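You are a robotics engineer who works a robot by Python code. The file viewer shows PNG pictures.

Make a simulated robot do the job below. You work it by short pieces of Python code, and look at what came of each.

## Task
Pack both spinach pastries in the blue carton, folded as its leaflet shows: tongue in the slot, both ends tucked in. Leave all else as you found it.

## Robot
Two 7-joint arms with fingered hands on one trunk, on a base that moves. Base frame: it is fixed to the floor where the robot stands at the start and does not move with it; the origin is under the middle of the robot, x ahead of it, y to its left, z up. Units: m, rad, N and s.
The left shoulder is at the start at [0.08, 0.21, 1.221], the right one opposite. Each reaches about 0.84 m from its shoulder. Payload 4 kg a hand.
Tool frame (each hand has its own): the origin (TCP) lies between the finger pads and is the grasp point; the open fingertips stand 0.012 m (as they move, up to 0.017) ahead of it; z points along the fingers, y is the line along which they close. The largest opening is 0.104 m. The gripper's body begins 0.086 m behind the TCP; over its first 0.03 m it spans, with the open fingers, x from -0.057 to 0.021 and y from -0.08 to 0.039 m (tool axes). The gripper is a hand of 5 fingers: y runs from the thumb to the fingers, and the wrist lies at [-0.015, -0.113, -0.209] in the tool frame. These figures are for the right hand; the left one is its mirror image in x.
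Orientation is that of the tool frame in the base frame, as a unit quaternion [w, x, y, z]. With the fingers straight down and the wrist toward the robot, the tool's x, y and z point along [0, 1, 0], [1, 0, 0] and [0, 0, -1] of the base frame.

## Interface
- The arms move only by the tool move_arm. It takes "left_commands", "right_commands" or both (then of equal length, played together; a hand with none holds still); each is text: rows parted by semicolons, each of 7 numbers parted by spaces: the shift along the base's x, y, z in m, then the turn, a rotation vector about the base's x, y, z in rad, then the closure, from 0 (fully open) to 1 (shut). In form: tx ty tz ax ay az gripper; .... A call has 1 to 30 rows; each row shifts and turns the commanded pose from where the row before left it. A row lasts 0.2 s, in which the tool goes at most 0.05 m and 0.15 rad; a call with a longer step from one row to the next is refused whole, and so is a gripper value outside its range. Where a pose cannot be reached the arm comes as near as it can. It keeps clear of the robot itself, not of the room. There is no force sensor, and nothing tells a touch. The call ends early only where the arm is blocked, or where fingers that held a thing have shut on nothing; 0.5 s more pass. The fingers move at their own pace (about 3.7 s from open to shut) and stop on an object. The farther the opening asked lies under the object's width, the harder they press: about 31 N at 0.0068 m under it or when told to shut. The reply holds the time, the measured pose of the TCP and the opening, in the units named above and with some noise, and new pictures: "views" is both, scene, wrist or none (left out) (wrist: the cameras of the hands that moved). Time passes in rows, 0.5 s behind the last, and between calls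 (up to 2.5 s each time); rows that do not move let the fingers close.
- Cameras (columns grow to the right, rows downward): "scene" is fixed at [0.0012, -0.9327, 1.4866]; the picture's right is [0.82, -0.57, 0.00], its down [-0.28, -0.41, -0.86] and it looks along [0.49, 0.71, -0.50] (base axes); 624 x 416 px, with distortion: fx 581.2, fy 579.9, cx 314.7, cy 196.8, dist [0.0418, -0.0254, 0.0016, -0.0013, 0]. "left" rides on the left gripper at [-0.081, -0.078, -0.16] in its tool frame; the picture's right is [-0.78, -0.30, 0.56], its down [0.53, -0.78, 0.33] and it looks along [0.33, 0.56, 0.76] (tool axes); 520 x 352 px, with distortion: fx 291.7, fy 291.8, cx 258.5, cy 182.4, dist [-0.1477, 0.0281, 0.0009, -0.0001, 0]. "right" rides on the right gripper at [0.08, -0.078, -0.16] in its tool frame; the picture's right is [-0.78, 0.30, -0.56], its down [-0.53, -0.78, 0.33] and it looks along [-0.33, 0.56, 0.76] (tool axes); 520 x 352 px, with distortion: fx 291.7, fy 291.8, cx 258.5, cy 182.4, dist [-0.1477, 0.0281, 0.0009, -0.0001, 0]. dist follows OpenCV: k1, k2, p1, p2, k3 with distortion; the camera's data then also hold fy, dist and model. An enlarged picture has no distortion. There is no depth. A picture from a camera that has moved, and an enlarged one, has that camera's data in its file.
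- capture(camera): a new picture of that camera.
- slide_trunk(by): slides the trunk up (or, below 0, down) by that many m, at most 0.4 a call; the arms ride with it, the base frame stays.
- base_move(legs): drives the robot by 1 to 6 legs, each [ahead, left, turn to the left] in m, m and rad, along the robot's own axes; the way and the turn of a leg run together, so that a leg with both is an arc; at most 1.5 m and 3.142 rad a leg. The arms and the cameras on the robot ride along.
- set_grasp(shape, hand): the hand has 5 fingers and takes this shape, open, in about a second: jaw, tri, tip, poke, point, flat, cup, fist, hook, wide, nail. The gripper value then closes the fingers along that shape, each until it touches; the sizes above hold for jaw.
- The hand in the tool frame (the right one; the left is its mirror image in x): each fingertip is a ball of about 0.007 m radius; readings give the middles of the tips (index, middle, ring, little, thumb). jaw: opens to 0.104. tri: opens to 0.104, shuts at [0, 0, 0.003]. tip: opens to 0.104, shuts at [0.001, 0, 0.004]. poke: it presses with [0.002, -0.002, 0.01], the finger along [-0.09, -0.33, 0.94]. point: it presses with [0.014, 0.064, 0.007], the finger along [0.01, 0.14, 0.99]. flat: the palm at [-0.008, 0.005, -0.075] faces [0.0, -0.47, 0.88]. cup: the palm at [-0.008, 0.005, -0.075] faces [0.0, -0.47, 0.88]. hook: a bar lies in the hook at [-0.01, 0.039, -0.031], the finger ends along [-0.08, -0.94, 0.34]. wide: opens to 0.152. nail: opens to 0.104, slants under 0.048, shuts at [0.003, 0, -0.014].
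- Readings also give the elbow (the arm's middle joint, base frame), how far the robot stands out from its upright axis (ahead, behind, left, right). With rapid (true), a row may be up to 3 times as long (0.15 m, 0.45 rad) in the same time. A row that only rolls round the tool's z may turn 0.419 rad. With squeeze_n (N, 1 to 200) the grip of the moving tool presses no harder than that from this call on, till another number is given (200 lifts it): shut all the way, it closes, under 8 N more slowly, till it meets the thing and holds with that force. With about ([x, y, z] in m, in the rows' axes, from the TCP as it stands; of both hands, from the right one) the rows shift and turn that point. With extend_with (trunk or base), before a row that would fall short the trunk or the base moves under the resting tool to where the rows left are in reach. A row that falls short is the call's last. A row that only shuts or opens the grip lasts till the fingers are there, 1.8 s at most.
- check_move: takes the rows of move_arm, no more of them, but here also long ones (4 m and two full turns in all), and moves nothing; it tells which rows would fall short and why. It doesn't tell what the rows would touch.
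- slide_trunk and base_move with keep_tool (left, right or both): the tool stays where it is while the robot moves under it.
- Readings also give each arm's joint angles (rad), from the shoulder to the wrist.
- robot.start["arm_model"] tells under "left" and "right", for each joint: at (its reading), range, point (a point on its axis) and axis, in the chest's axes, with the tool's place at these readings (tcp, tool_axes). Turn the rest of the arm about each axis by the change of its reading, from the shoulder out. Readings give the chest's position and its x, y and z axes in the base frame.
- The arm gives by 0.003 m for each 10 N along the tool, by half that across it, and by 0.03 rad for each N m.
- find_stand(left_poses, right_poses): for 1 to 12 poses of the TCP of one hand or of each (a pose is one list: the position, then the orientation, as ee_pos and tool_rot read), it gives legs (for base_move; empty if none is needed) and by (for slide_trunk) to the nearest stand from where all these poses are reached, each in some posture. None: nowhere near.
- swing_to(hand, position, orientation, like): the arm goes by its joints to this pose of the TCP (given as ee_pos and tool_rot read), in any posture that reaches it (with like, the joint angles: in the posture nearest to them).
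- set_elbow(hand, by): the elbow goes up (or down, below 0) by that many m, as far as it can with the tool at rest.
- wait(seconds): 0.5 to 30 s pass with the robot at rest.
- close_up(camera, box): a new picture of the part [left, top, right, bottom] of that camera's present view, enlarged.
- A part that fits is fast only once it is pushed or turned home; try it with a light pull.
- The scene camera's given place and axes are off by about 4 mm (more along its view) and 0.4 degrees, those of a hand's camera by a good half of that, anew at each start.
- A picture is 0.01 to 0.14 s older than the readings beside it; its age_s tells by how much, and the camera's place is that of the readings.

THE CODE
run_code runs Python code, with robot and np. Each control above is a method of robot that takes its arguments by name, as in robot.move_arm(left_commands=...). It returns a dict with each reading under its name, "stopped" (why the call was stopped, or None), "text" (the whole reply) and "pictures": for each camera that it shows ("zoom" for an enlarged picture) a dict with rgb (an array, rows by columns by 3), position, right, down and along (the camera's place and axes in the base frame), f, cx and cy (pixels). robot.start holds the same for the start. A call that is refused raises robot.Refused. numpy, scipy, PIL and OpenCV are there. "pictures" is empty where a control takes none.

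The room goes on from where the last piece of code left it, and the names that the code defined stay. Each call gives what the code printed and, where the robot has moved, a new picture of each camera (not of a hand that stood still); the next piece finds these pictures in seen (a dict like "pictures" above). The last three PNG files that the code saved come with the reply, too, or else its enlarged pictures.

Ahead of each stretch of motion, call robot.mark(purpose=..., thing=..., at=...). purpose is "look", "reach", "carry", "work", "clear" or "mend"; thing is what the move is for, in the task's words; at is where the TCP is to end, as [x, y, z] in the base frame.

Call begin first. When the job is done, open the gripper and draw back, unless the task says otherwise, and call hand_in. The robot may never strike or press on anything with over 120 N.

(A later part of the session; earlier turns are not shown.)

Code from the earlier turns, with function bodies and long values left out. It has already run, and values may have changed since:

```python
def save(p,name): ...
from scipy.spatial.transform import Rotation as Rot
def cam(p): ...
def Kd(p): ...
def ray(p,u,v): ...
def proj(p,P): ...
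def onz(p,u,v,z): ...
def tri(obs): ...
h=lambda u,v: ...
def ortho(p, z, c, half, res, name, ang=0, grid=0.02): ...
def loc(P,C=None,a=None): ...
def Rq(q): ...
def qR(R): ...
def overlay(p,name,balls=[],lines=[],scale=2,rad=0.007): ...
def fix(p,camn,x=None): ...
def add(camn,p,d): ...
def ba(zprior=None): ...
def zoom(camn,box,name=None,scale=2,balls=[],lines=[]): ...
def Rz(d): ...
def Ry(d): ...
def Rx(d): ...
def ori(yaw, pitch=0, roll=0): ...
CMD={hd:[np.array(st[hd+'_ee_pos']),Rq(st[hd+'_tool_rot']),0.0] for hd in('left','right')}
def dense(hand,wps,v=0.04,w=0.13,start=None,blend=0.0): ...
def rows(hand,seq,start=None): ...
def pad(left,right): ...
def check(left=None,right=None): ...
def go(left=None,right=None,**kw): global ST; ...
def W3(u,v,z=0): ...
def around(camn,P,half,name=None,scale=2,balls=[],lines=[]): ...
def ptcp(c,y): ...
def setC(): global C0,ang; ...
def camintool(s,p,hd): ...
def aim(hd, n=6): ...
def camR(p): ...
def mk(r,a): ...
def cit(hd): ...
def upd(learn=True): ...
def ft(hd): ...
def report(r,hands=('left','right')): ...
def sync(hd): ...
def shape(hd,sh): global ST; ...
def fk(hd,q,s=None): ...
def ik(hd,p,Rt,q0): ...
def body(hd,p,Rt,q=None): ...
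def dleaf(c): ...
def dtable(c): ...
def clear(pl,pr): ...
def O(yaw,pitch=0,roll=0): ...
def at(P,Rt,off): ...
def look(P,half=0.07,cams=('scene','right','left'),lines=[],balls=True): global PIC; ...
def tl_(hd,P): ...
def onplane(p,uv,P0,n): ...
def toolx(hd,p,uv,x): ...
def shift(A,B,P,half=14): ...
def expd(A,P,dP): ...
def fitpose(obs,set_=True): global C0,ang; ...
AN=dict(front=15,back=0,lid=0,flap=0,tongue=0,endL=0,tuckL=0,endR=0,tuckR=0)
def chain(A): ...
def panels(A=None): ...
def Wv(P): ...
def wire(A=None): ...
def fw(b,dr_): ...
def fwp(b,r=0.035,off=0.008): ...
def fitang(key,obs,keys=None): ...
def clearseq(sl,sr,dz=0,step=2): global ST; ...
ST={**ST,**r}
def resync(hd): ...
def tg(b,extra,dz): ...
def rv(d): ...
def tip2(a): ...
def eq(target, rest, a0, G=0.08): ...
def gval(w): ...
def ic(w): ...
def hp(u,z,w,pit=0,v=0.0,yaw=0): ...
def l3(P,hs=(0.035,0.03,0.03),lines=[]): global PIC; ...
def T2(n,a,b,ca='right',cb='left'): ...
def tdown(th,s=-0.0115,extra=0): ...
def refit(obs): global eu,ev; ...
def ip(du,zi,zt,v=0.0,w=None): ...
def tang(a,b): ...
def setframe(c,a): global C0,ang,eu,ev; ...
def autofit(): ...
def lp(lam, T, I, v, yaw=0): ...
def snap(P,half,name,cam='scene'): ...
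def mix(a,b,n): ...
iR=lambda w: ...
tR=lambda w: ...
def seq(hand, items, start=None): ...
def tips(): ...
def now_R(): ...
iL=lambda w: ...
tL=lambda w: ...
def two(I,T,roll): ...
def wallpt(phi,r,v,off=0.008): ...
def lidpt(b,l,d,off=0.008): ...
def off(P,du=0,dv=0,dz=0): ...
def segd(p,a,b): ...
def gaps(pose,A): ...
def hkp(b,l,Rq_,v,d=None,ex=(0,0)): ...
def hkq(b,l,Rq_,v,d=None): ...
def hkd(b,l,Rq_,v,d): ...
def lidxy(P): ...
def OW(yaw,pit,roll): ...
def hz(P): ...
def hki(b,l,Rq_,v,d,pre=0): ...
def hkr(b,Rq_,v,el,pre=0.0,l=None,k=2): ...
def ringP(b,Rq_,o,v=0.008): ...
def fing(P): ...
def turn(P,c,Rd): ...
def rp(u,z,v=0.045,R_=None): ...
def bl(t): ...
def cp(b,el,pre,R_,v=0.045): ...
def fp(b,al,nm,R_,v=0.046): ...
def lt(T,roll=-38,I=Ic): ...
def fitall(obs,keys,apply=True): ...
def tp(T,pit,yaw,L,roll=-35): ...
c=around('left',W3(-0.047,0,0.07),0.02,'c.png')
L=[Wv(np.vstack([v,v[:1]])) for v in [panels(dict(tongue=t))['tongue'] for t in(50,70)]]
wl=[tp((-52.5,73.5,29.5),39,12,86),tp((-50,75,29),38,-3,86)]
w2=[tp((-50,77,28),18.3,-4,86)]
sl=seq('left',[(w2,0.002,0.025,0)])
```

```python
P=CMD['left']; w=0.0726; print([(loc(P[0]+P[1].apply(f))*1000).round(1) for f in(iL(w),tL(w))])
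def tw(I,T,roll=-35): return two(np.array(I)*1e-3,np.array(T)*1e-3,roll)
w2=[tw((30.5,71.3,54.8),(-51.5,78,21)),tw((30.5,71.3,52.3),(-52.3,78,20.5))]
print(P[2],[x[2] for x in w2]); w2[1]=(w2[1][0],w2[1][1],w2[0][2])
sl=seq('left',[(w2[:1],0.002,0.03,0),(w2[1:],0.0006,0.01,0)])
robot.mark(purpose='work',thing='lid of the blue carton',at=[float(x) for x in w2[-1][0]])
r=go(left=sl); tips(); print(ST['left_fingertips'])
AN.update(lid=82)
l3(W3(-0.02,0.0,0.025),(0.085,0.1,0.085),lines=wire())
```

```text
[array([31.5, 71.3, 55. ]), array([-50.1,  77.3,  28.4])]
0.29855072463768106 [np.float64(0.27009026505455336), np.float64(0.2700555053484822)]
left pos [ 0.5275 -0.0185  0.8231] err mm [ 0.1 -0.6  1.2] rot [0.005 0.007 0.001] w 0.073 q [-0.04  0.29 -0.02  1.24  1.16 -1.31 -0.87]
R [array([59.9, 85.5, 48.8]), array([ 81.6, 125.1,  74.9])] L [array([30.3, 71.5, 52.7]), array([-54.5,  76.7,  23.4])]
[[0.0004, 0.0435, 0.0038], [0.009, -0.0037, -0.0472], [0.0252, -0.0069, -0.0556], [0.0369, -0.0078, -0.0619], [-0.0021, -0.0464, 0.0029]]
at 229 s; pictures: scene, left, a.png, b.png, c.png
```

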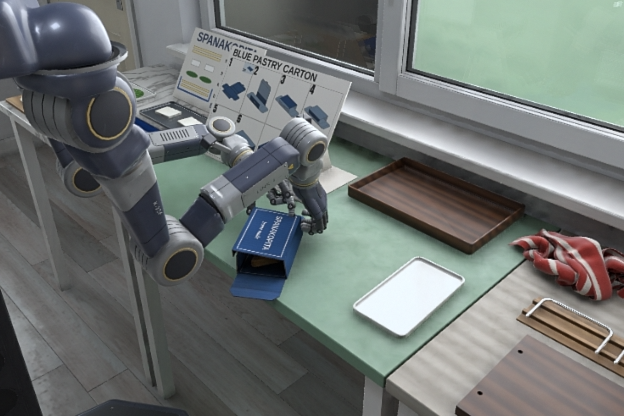

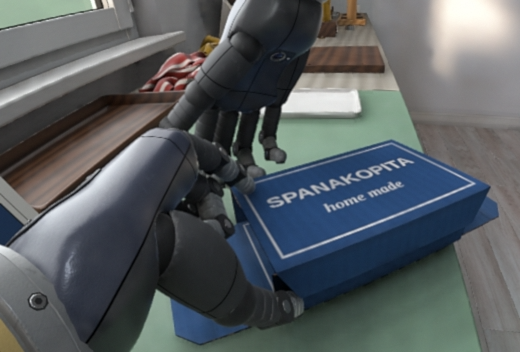

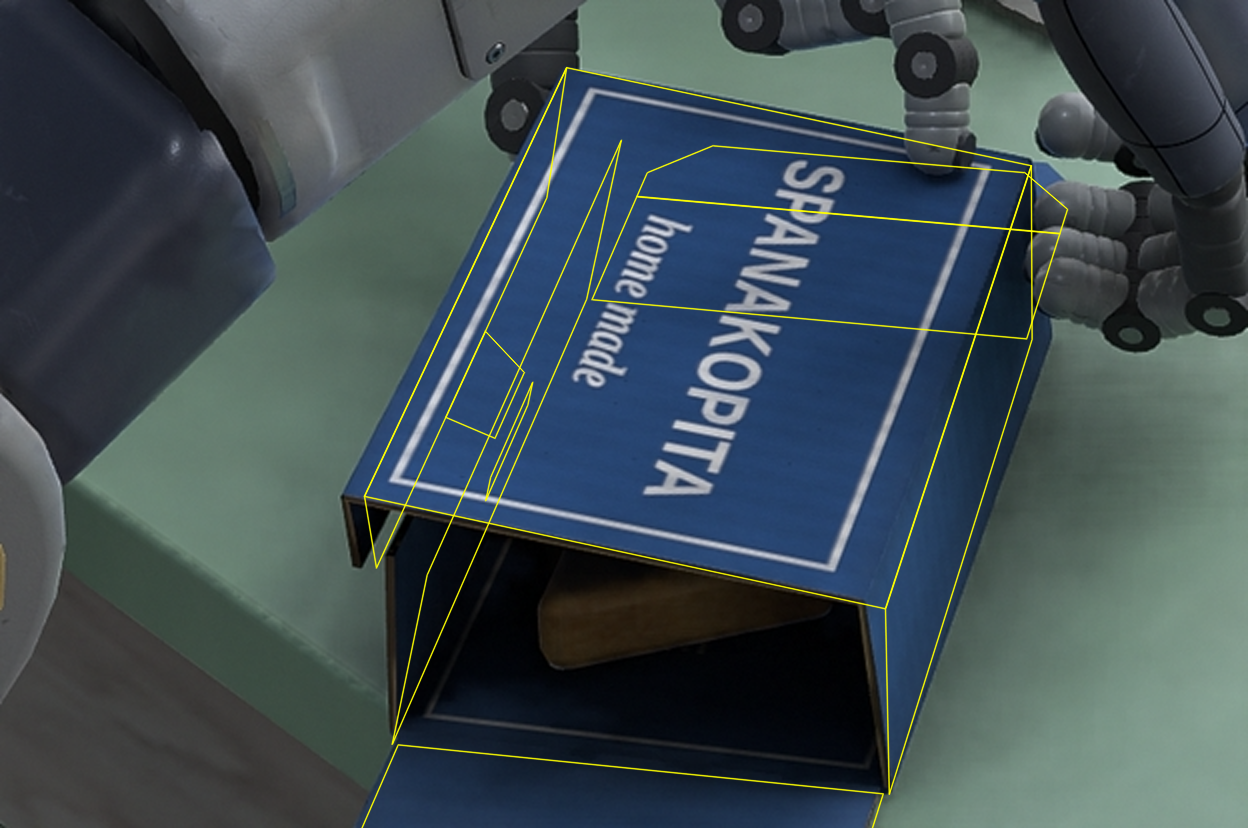

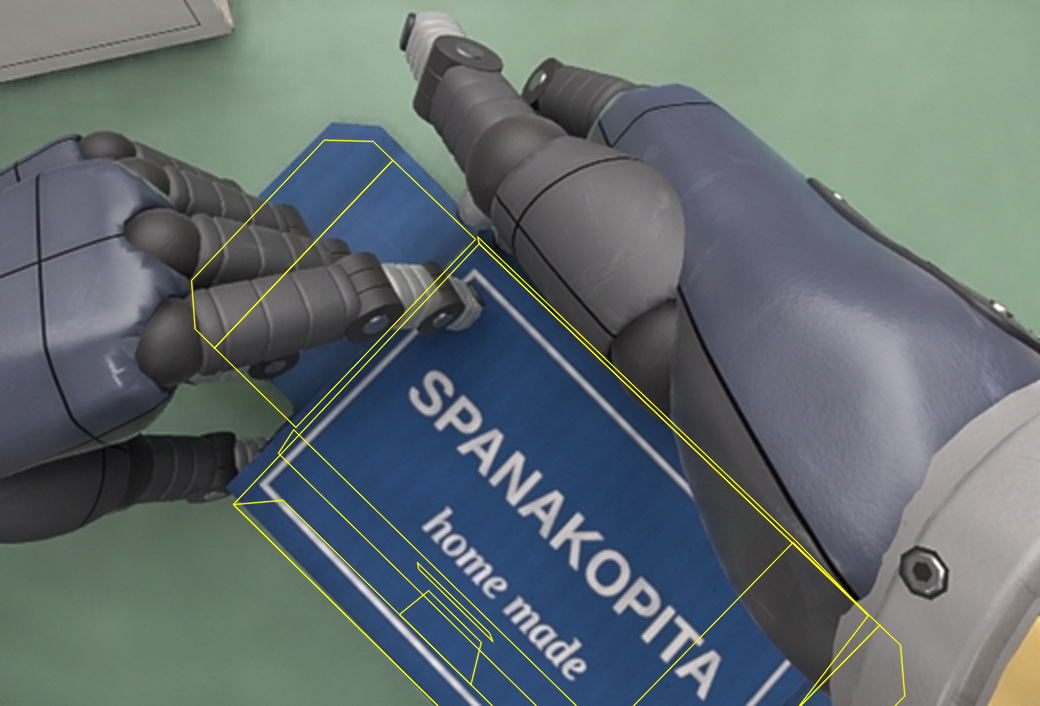

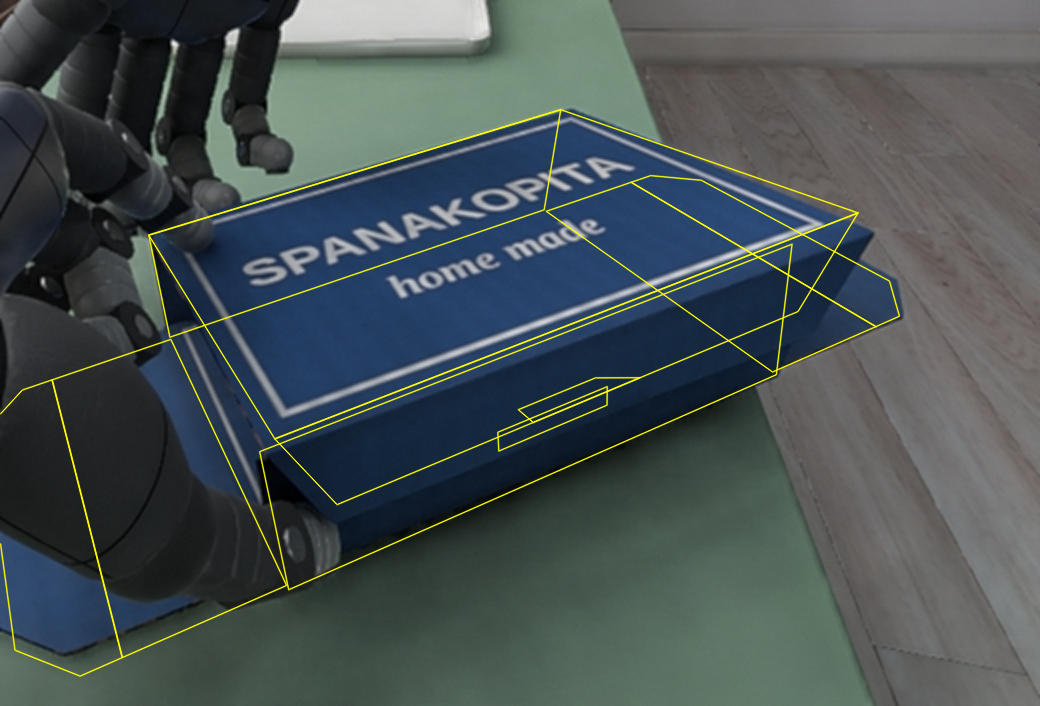

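```python
fitall([('scene',(392,733),'front',3),('scene',(391,557),'front',2),('scene',(886,787),'back',3),('scene',(864,602),'back',2),('scene',(346,497),'lid',2),('scene',(357,566),'flap',2),('scene',(1024,162),'back',1),('scene',(566,67),'lid',1),
 ('left',(872,232),'lid',2),('left',(339,519),'flap',1),('left',(779,375),'front',3),
 ('right',(332,123),'tuckL',3),('right',(381,127),'tuckL',4)],['front','back','lid','flap'])
print((chain(AN)*1000).round(1),(panels()['front'][1]*1000).round(1),(panels()['slot'][:2]*1000).round(1)); tips()
P=off(CMD['left'],dz=-0.0016)
robot.mark(purpose='work',thing='lid of the blue carton',at=[float(x) for x in P[0]])
r=go(left=seq('left',[([P],0.0006,0.01,0)])); tips()
AN['lid']+=3.5
l3(W3(-0.02,0.0,0.025),(0.085,0.1,0.085),lines=wire())
```

```text
[[0.3, 0.5], [-0.1, 0.3], [0.2, 1.2], [-0.7, 0.8], [-0.6, -0.7], [-0.5, -0.3], [0.5, 0.7], [-0.4, 0.2], [-1.0, 0.1], [-2.0, 0.5], [-2.5, 0.8], [0.2, 2.2], [0.1, 1.7]]
{'front': 93.1, 'back': 95.4, 'lid': 77.3, 'flap': 90.2}
moved (u,v) mm [1.6 1.3] turn -1.39
[ 0.4849 -0.082   0.7825] -44.95
[[ 49.7  -1. ]
 [ 45.5  43.5]
 [-55.9  56.5]
 [-59.1  30.7]
 [-50.3  23.7]] [-47.4  79.7  42.2] [[-48.9  17.3  14.2]
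 [-48.5  17.3  20.3]]
R [array([56.3, 85.6, 48.8]), array([ 77. , 125.7,  74.9])] L [array([27. , 70.9, 52.7]), array([-57.9,  74. ,  23.4])]
left pos [ 0.527  -0.0187  0.8226] err mm [-0.4 -0.8  2.3] rot [0.004 0.005 0.004] w 0.0745 q [-0.04  0.29 -0.02  1.24  1.16 -1.31 -0.88]
R [array([56.6, 85.3, 48.6]), array([ 77.3, 125.4,  74.6])] L [array([27.7, 69.9, 53. ]), array([-56.3,  72.8,  23.3])]
at 230 s; pictures: scene, a.png, b.png, c.png
```

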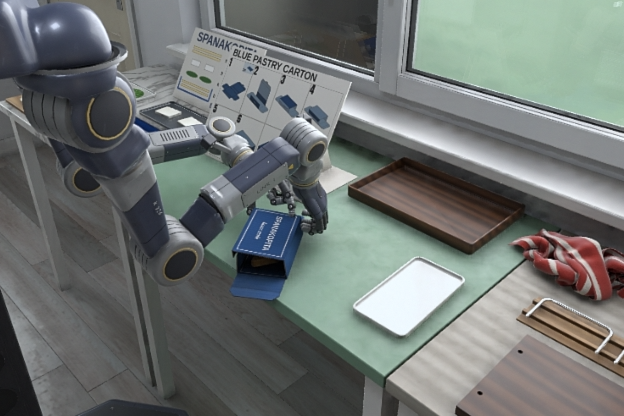

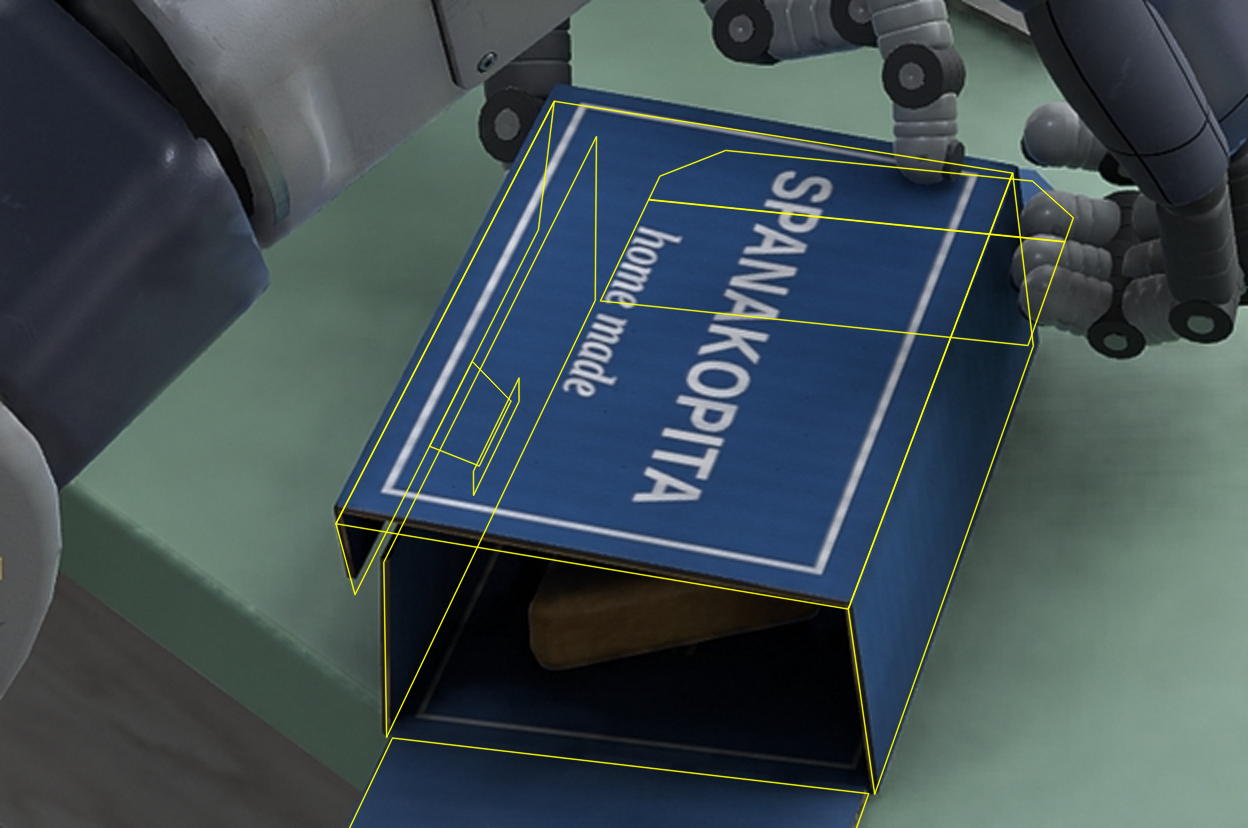

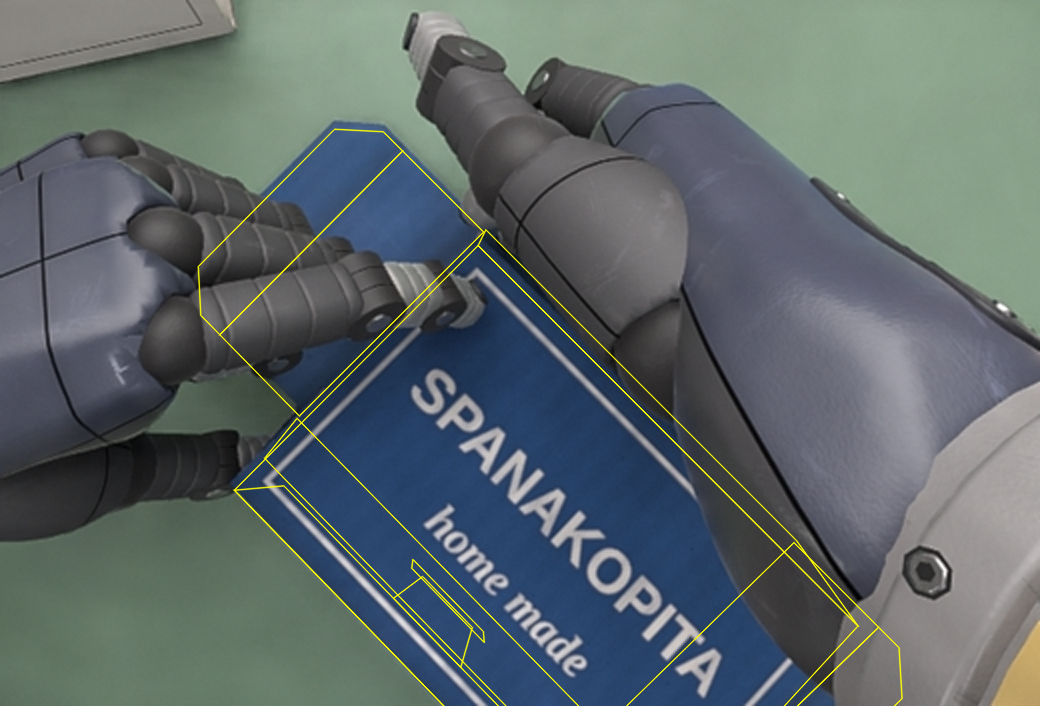

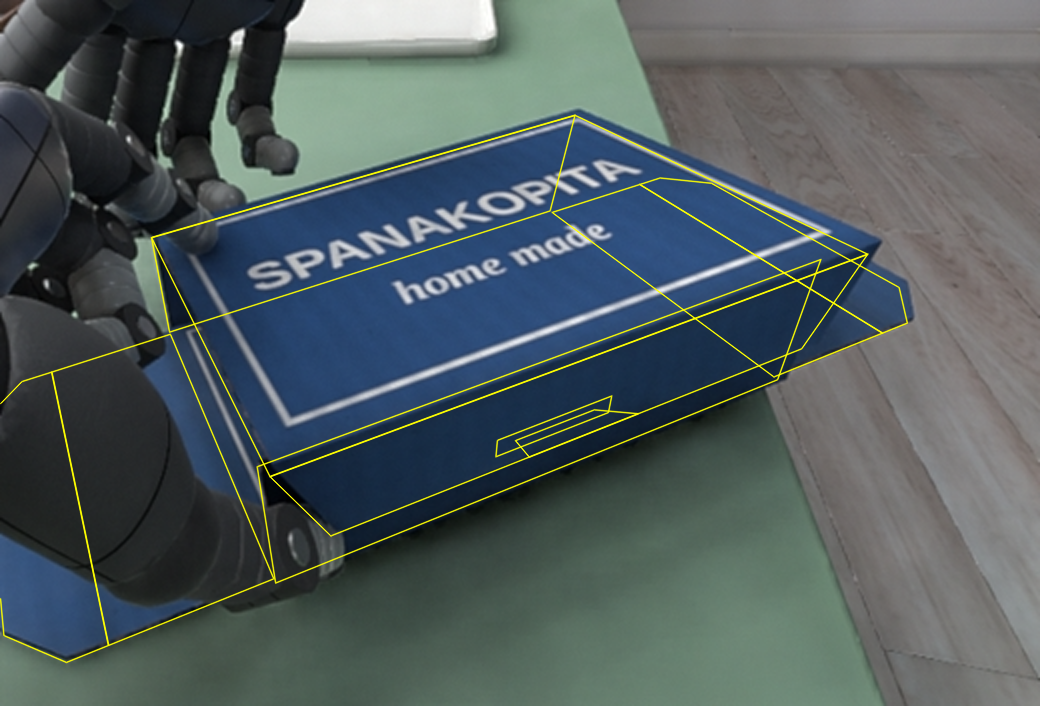

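```python
P=CMD['left']; ix=P[0]+P[1].apply(iL(0.0755))
P2=turn(P,ix,Rot.from_euler('z',-4.2,degrees=True))
robot.mark(purpose='work',thing='lid of the blue carton',at=[float(x) for x in P2[0]])
r=go(left=seq('left',[([P2],0.002,0.025,0)])); tips()
l3(W3(-0.02,0.0,0.025),(0.085,0,0.085),lines=wire())
```

```text
left pos [ 0.5301 -0.0151  0.8213] err mm [0.2 1.  1. ] rot [0.007 0.008 0.004] w 0.0727 q [-0.03  0.35 -0.02  1.17  1.17 -1.38 -0.92]
R [array([56.1, 85.6, 48.6]), array([ 76.9, 125.8,  74.6])] L [array([21. , 71.1, 49.4]), array([-52.7,  81.5,  21.8])]
at 231 s; pictures: scene, left, a.png, c.png
```

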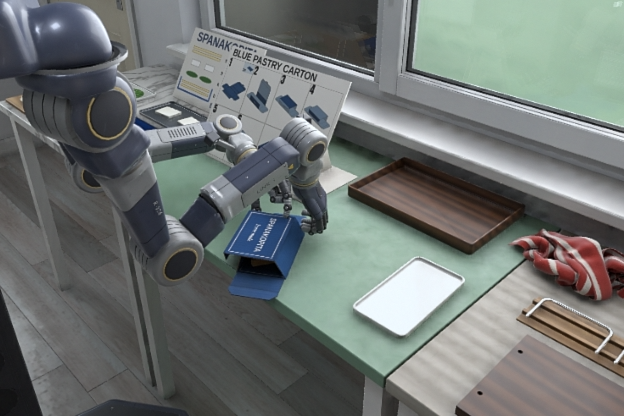

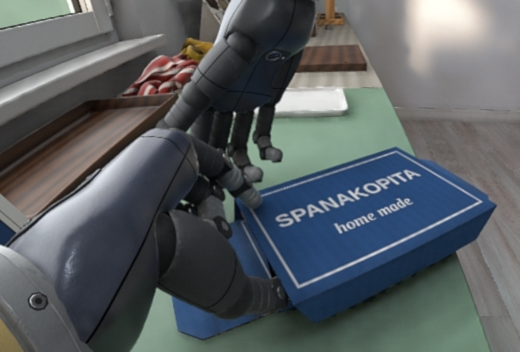

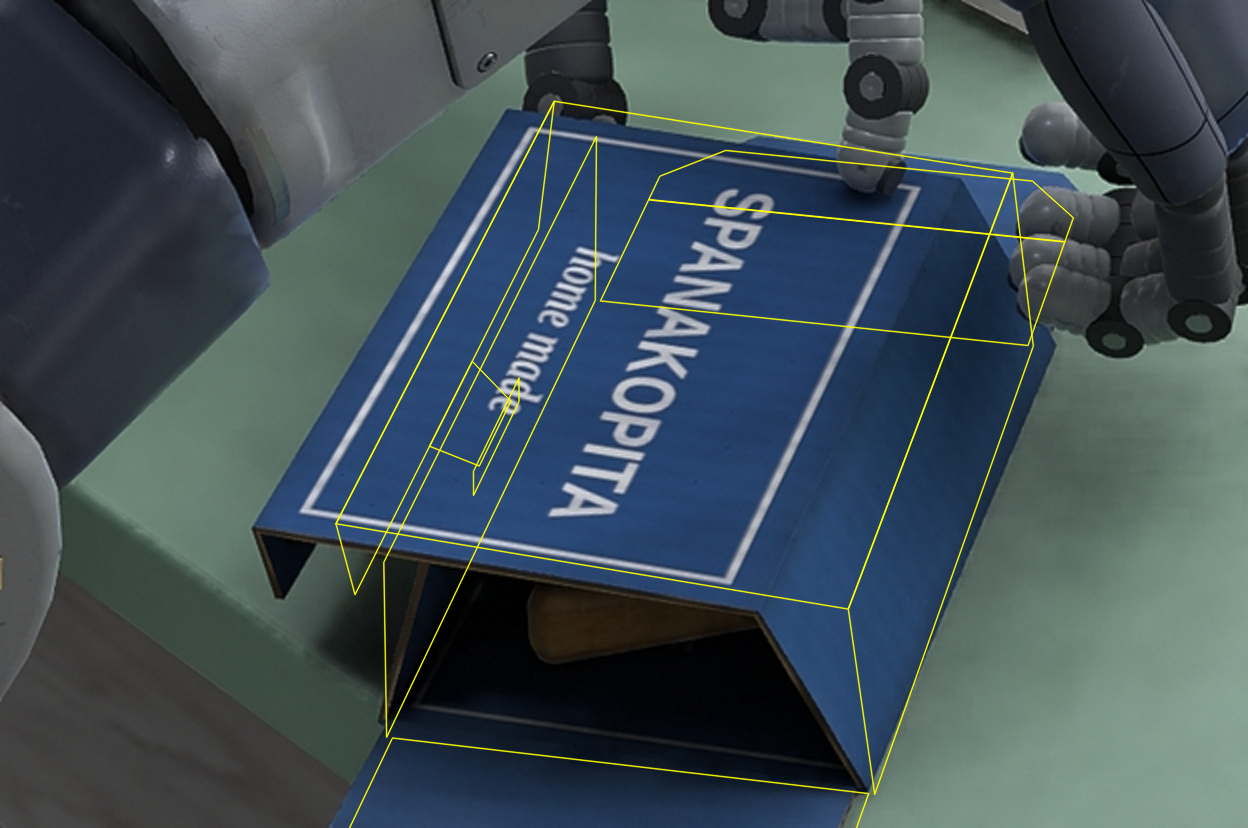

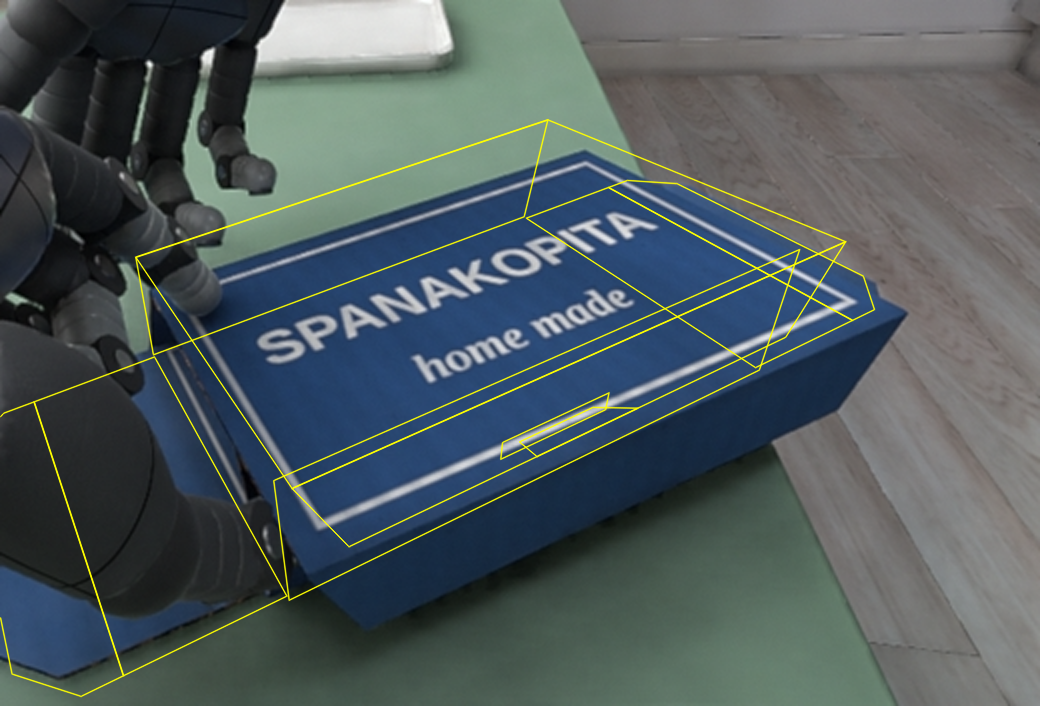

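```python
fitall([('scene',(383,721),'front',3),('scene',(865,787),'back',3),('scene',(757,613),'back',2),('scene',(256,530),'lid',2),('scene',(279,597),'flap',2),('scene',(958,179),'back',1),('scene',(510,111),'lid',1),('scene',(1054,345),'back',0),
 ('left',(905,313),'lid',2),('left',(366,629),'flap',1),('left',(837,410),'flap',2),('left',(585,152),'back',2)],['back','lid','flap'])
print((chain(AN)*1000).round(1)); tips(); print(ST['left_fingertips'], CMD['left'][2]); print([(loc(p)*1000).round(1) for p in ft('right')])
P=CMD['left']; w=0.0755; print([(loc(P[0]+P[1].apply(f))*1000).round(1) for f in(iL(w),tL(w))])
AN['front']=105
l3(W3(-0.01,0.04,0.03),(0.085,0.07,0.07),lines=wire())
```

```text
[[-0.2, 0.3], [-0.3, 0.9], [-0.3, 0.3], [-0.4, -0.4], [-1.2, 0.1], [-0.1, 1.0], [-0.7, 0.2], [-0.6, 0.4], [-1.2, -0.4], [-0.8, -0.0], [-0.6, -0.1], [-1.0, 0.3]]
{'back': 117.6, 'lid': 59.9, 'flap': 87.1}
moved (u,v) mm [1.  2.3] turn -2.27
[ 0.4872 -0.0811  0.7825] -47.23
[[ 49.7  -1. ]
 [ 29.   38.6]
 [-73.1  43.1]
 [-75.6  17.2]
 [-66.6  10.5]]
R [array([51.8, 85.5, 48.6]), array([ 71. , 126.4,  74.6])] L [array([17.3, 69.5, 49.4]), array([-56.8,  77. ,  21.8])]
[[-0.0012, 0.0384, 0.0046], [0.0088, -0.0042, -0.0494], [0.0249, -0.0069, -0.0579], [0.0356, -0.0077, -0.0631], [-0.0003, -0.041, 0.0039]] 0.27009026505455336
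[array([51.8, 85.5, 48.6]), array([53.9, 72.2, 36.7]), array([57.6, 52.6, 36.8]), array([64.4, 29.4, 46. ]), array([ 71. , 126.4,  74.6])]
[array([23.5, 69.4, 50.7]), array([-59.3,  77.1,  19.3])]
at 231 s; pictures: a.png, b.png, c.png
```

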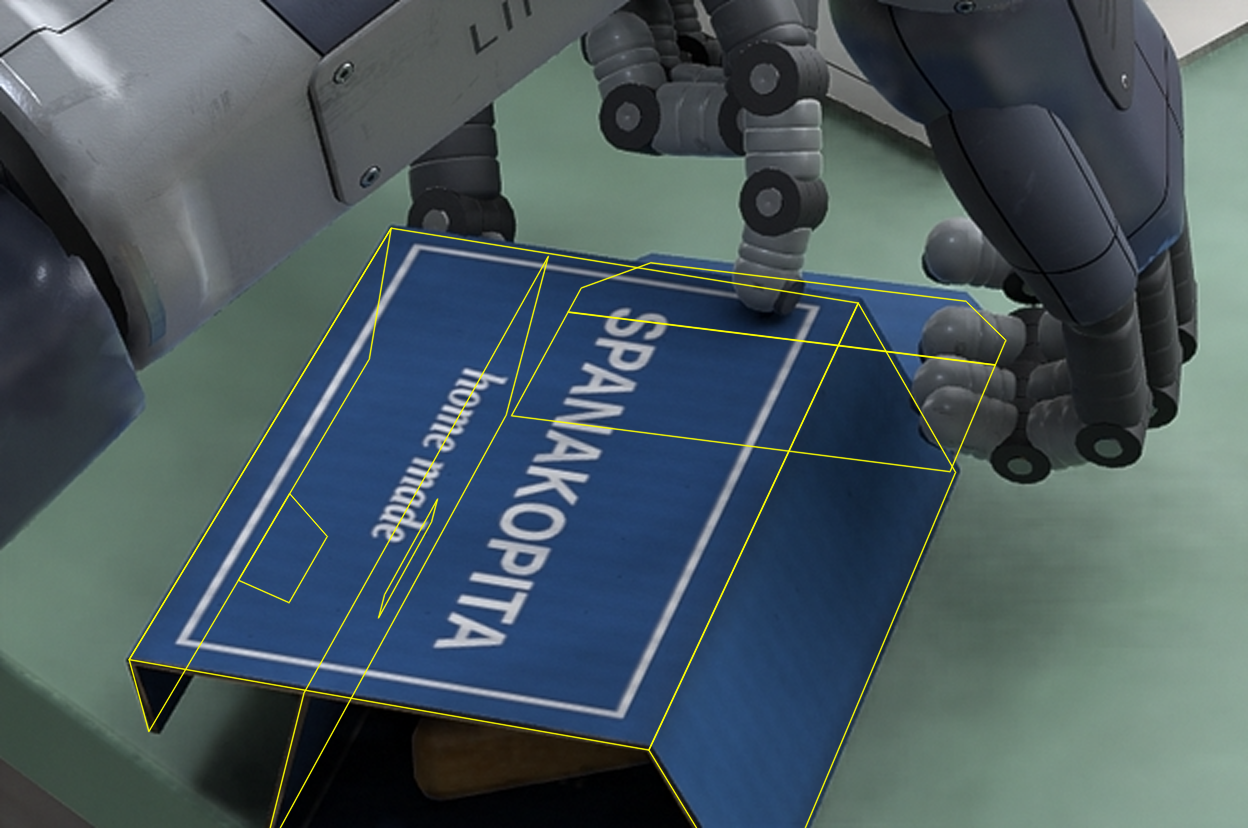

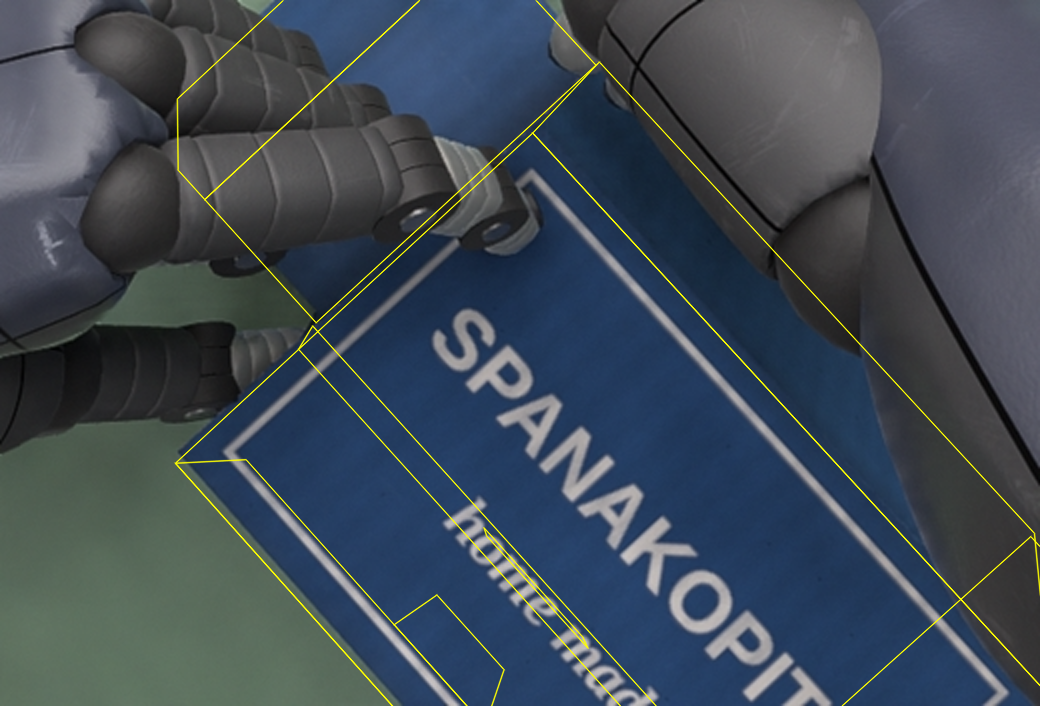

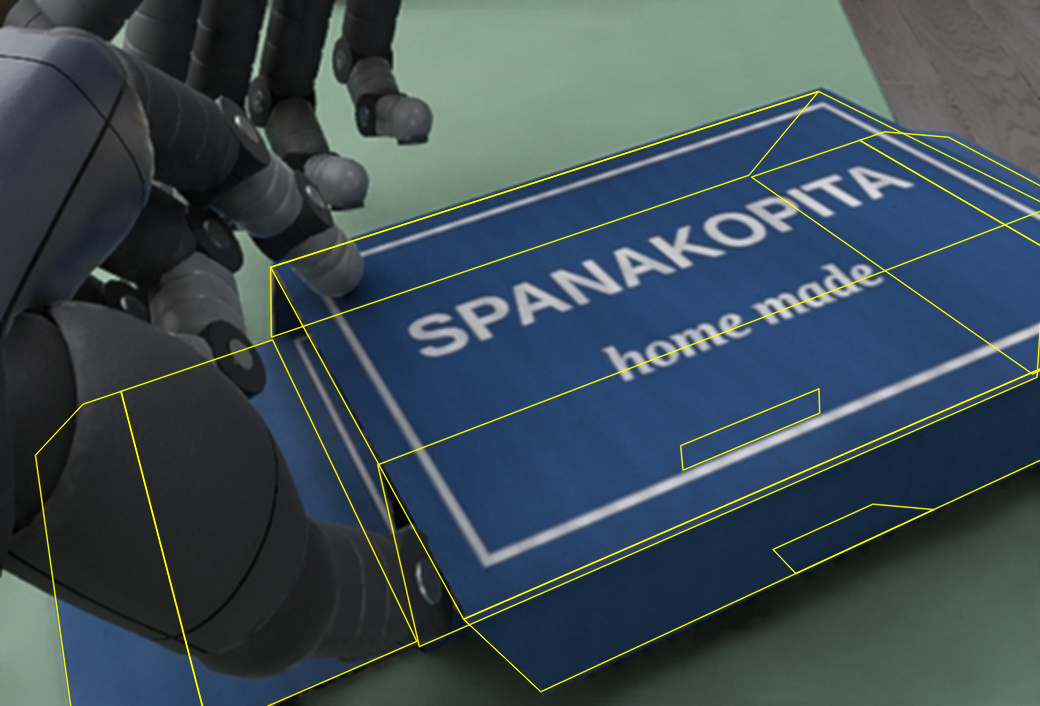

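```python
w2=[tw((19.5,69.5,50.3),(-65,84,21)),tw((20,69.5,50.3),(-70,95,23))]; w3=[tw((24.5,69.5,52),(-65.5,95,24.7))]
print([x[2] for x in w2])
sl=seq('left',[(w2,0.004,0.05,1),(w3,0.0015,0.03,1)])
clearseq(sl,None,step=20)
robot.mark(purpose='work',thing='tongue of the blue carton',at=[float(x) for x in w3[-1][0]])
r=go(left=sl); tips(); print(ST['left_fingertips'])
AN.update(back=102,lid=72,front=75)
l3(W3(-0.02,0.0,0.025),(0.085,0.09,0.085),lines=wire())
```

```text
[np.float64(0.2540726883624904), np.float64(0.1879704208222388)]
 0 | [-0.   0.4 -0.   1.1  1.2 -1.4 -0.9] e0.000 leaf 0.071 tab 0.070 | [-0.4  0.4  0.3  1.5  0.2 -1.6  0.7] e0.000 leaf 0.157 tab 0.078 | btw 0.072 8 11
10 | [-0.   0.5 -0.1  1.   1.1 -1.5 -1. ] e0.000 leaf 0.044 tab 0.073 | [-0.4  0.4  0.3  1.5  0.2 -1.6  0.7] e0.000 leaf 0.157 tab 0.078 | btw 0.069 8 11
left pos [ 0.535  -0.0079  0.8235] err mm [-0.3  0.5 -0.5] rot [ 0.015  0.009 -0.002] w 0.0835 q [-0.02  0.52 -0.07  0.98  1.12 -1.54 -0.96]
R [array([52.1, 85.5, 48.6]), array([ 71.3, 126.4,  74.6])] L [array([24.3, 68.9, 50.9]), array([-67.4,  96. ,  25.9])]
[[-0.0005, 0.0491, 0.0042], [0.0088, -0.0041, -0.0471], [0.0252, -0.0059, -0.0551], [0.0364, -0.0085, -0.0613], [-0.0004, -0.0497, 0.0028]]
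at 234 s; pictures: scene, left, a.png, b.png, c.png
```

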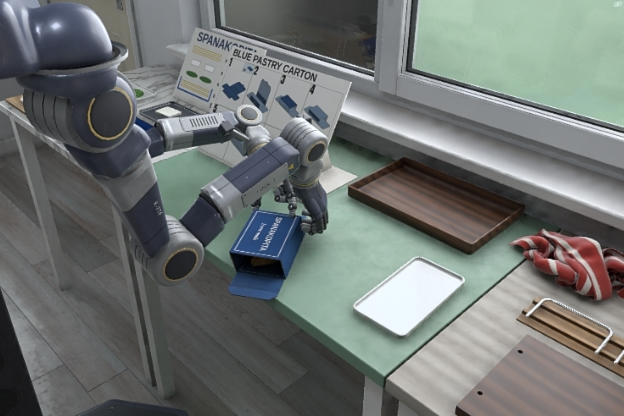

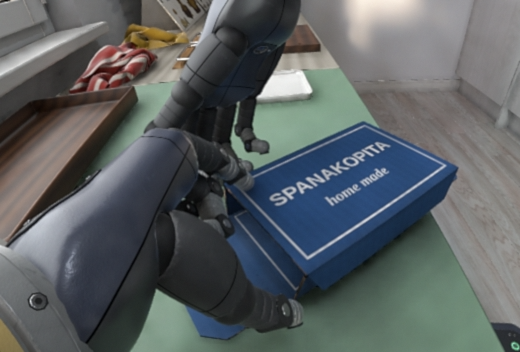

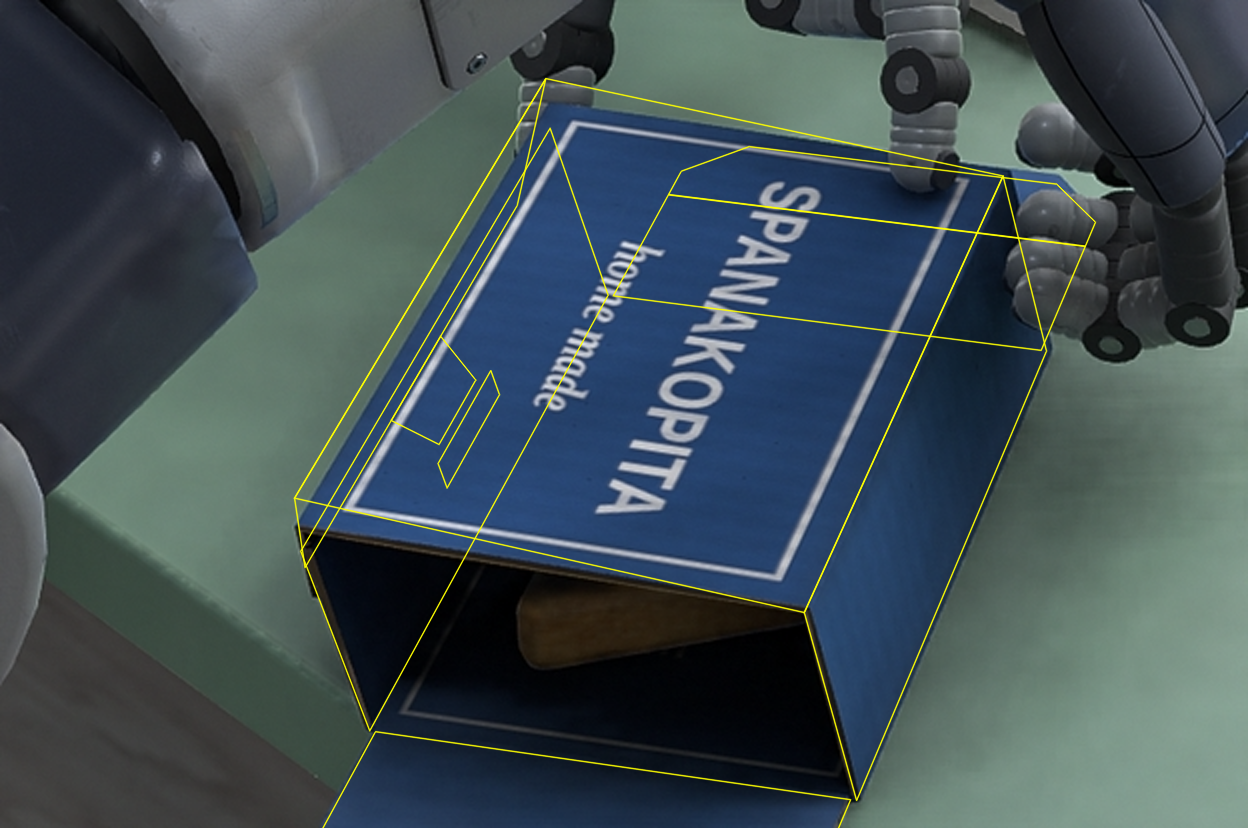

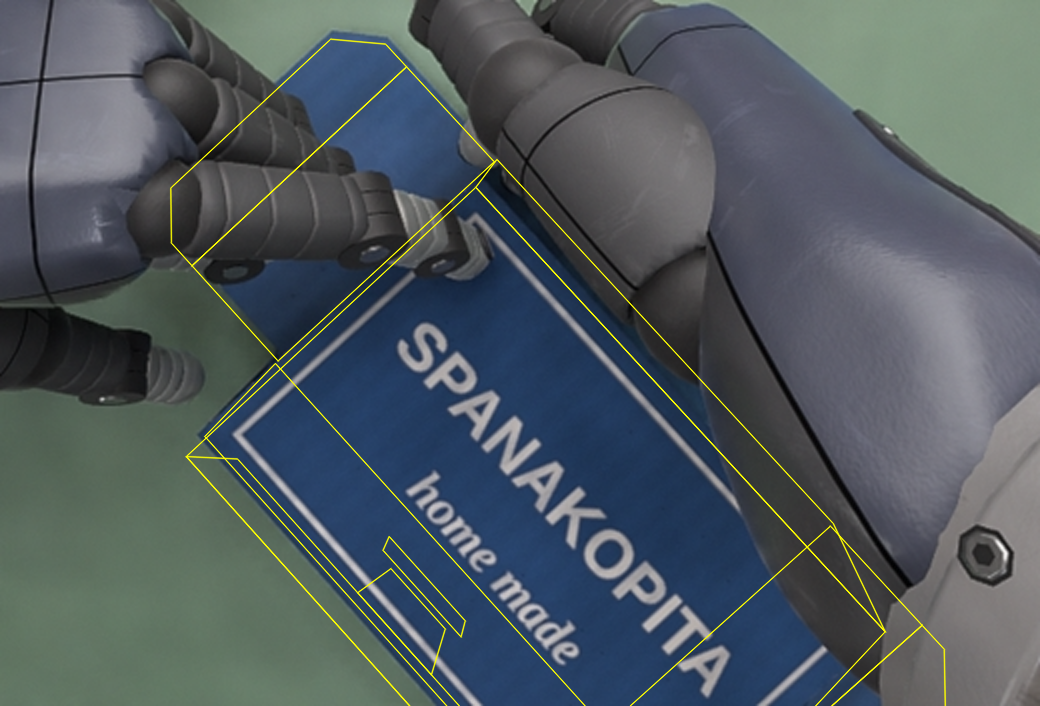

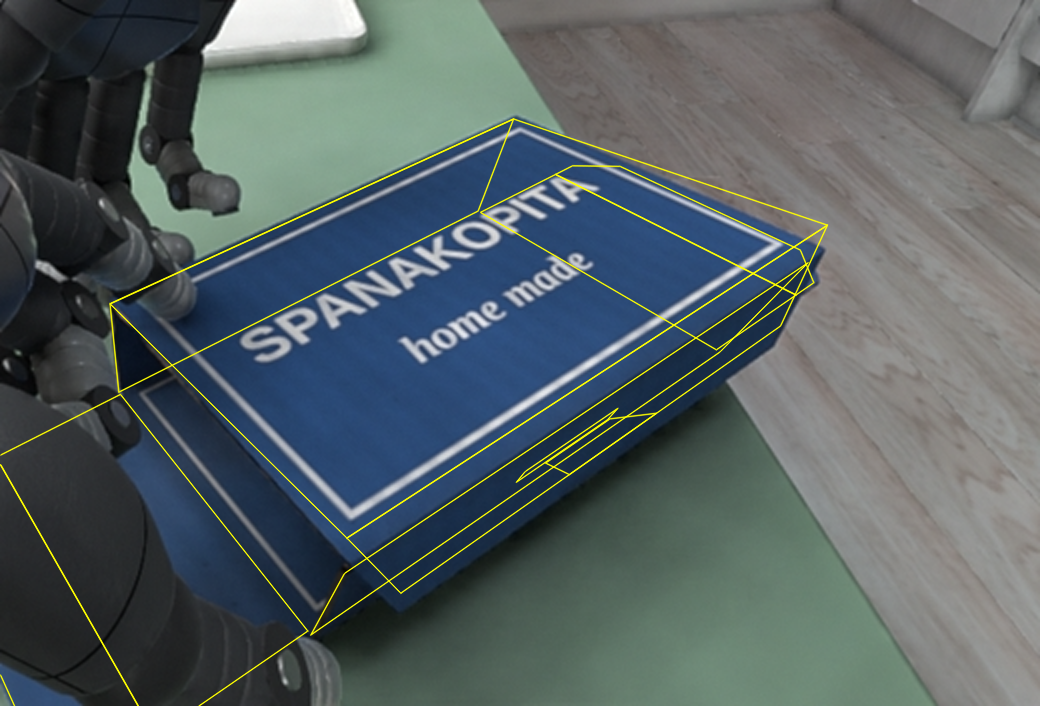

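```python
a=around('scene',W3(-0.055,-0.075,0.025),0.03,'a.png')
c=around('left',W3(-0.058,0.07,0.025),0.03,'c.png')
b=around('left',W3(-0.058,0.0,0.015),0.025,'b.png')
```

```text
at 234 s; pictures: a.png, c.png, b.png
```

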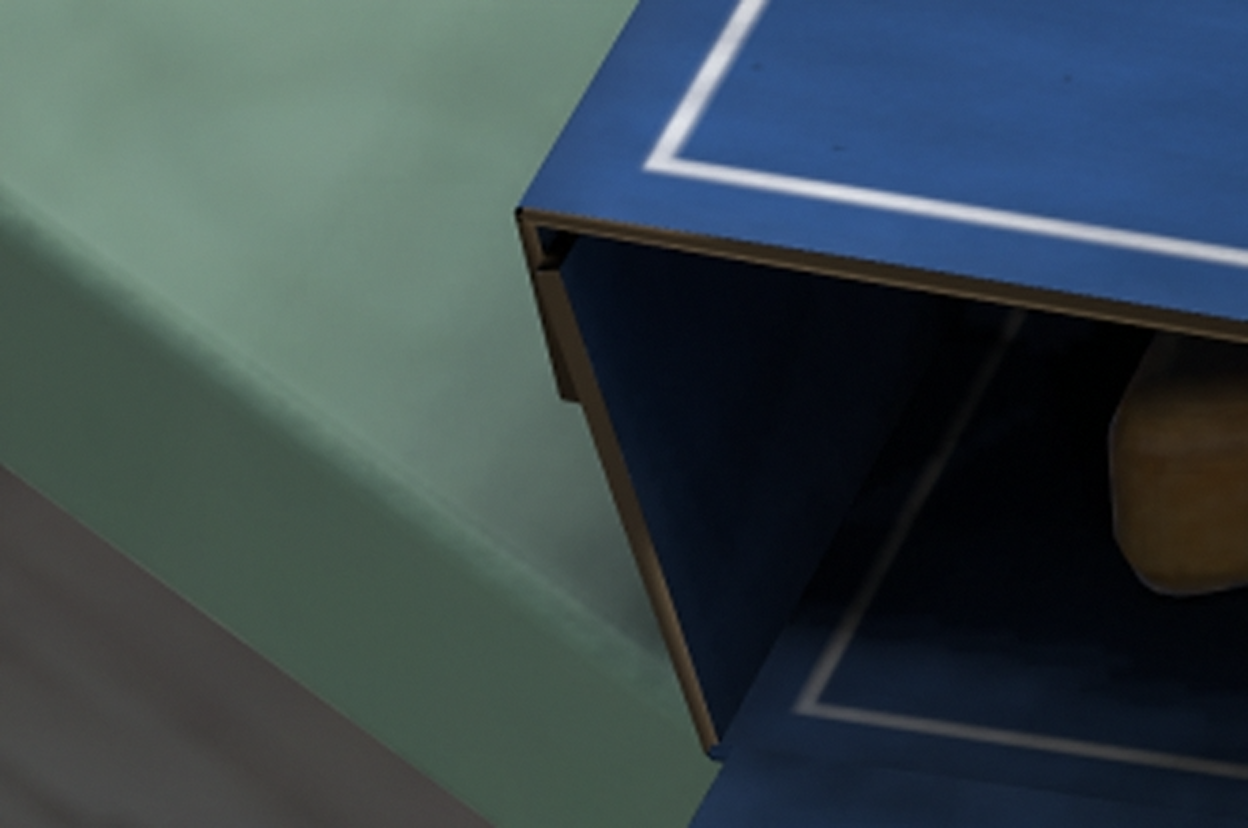

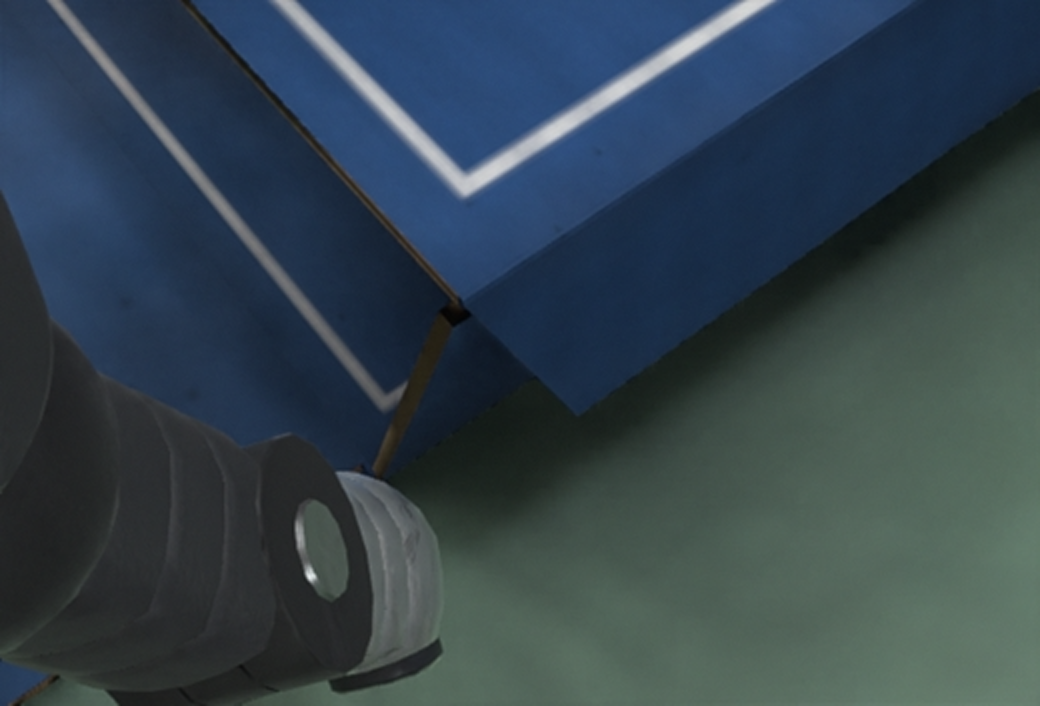

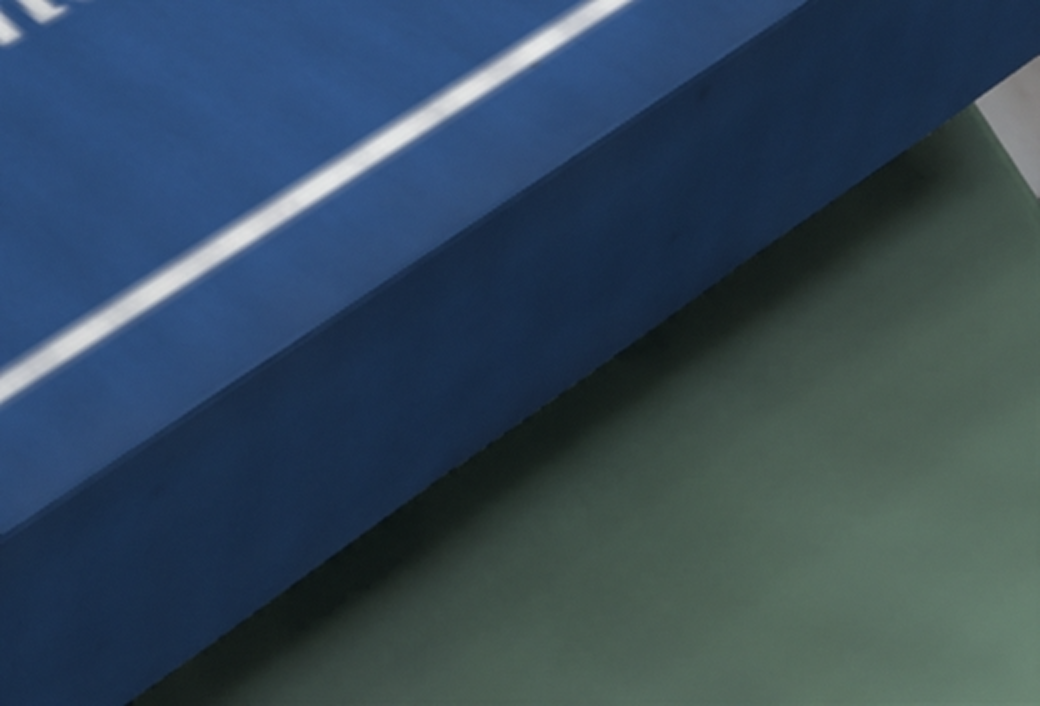

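```python
fitall([(a,(712,748),'front',3),(a,(548,272),'front',2),(a,(525,217),'lid',2),(a,(573,400),'flap',2),('scene',(856,799),'back',3),('scene',(805,611),'back',2),('scene',(1008,172),'back',1),('scene',(548,103),'lid',1),('scene',(1045,349),'back',0),
 (c,(446,320),'front',1),(c,(461,300),'lid',1),(c,(576,410),'flap',1),(c,(377,477),'front',0)],['front','back','lid','flap'])
print((chain(AN)*1000).round(1),(panels()['front'][1]*1000).round(1),(panels()['slot'][:2]*1000).round(1)); tips()
```

```text
[[0.0, 0.4], [-0.3, 0.0], [-0.0, -0.2], [-0.7, 0.1], [0.0, -0.3], [0.7, -0.3], [-0.9, 0.2], [-0.6, 0.6], [-0.5, -0.2], [-0.2, -0.2], [-0.6, -0.4], [-0.7, -0.3], [-0.4, -0.3]]
{'front': 76.7, 'back': 100.7, 'lid': 77.5, 'flap': 85.0}
moved (u,v) mm [-0.6  0.5] turn 0.27
[ 0.4872 -0.0803  0.7825] -46.95
[[ 49.7  -1. ]
 [ 41.4  42.9]
 [-60.7  46.1]
 [-63.8  20.3]
 [-55.   13.4]] [-59.7  79.7  41.1] [[-53.2  17.3  13.8]
 [-54.6  17.3  19.7]]
R [array([53.1, 84.7, 48.6]), array([ 72.4, 125.6,  74.6])] L [array([25.2, 68.2, 50.9]), array([-66.3,  95.7,  25.9])]
at 234 s; pictures: none, as the robot has not moved
```

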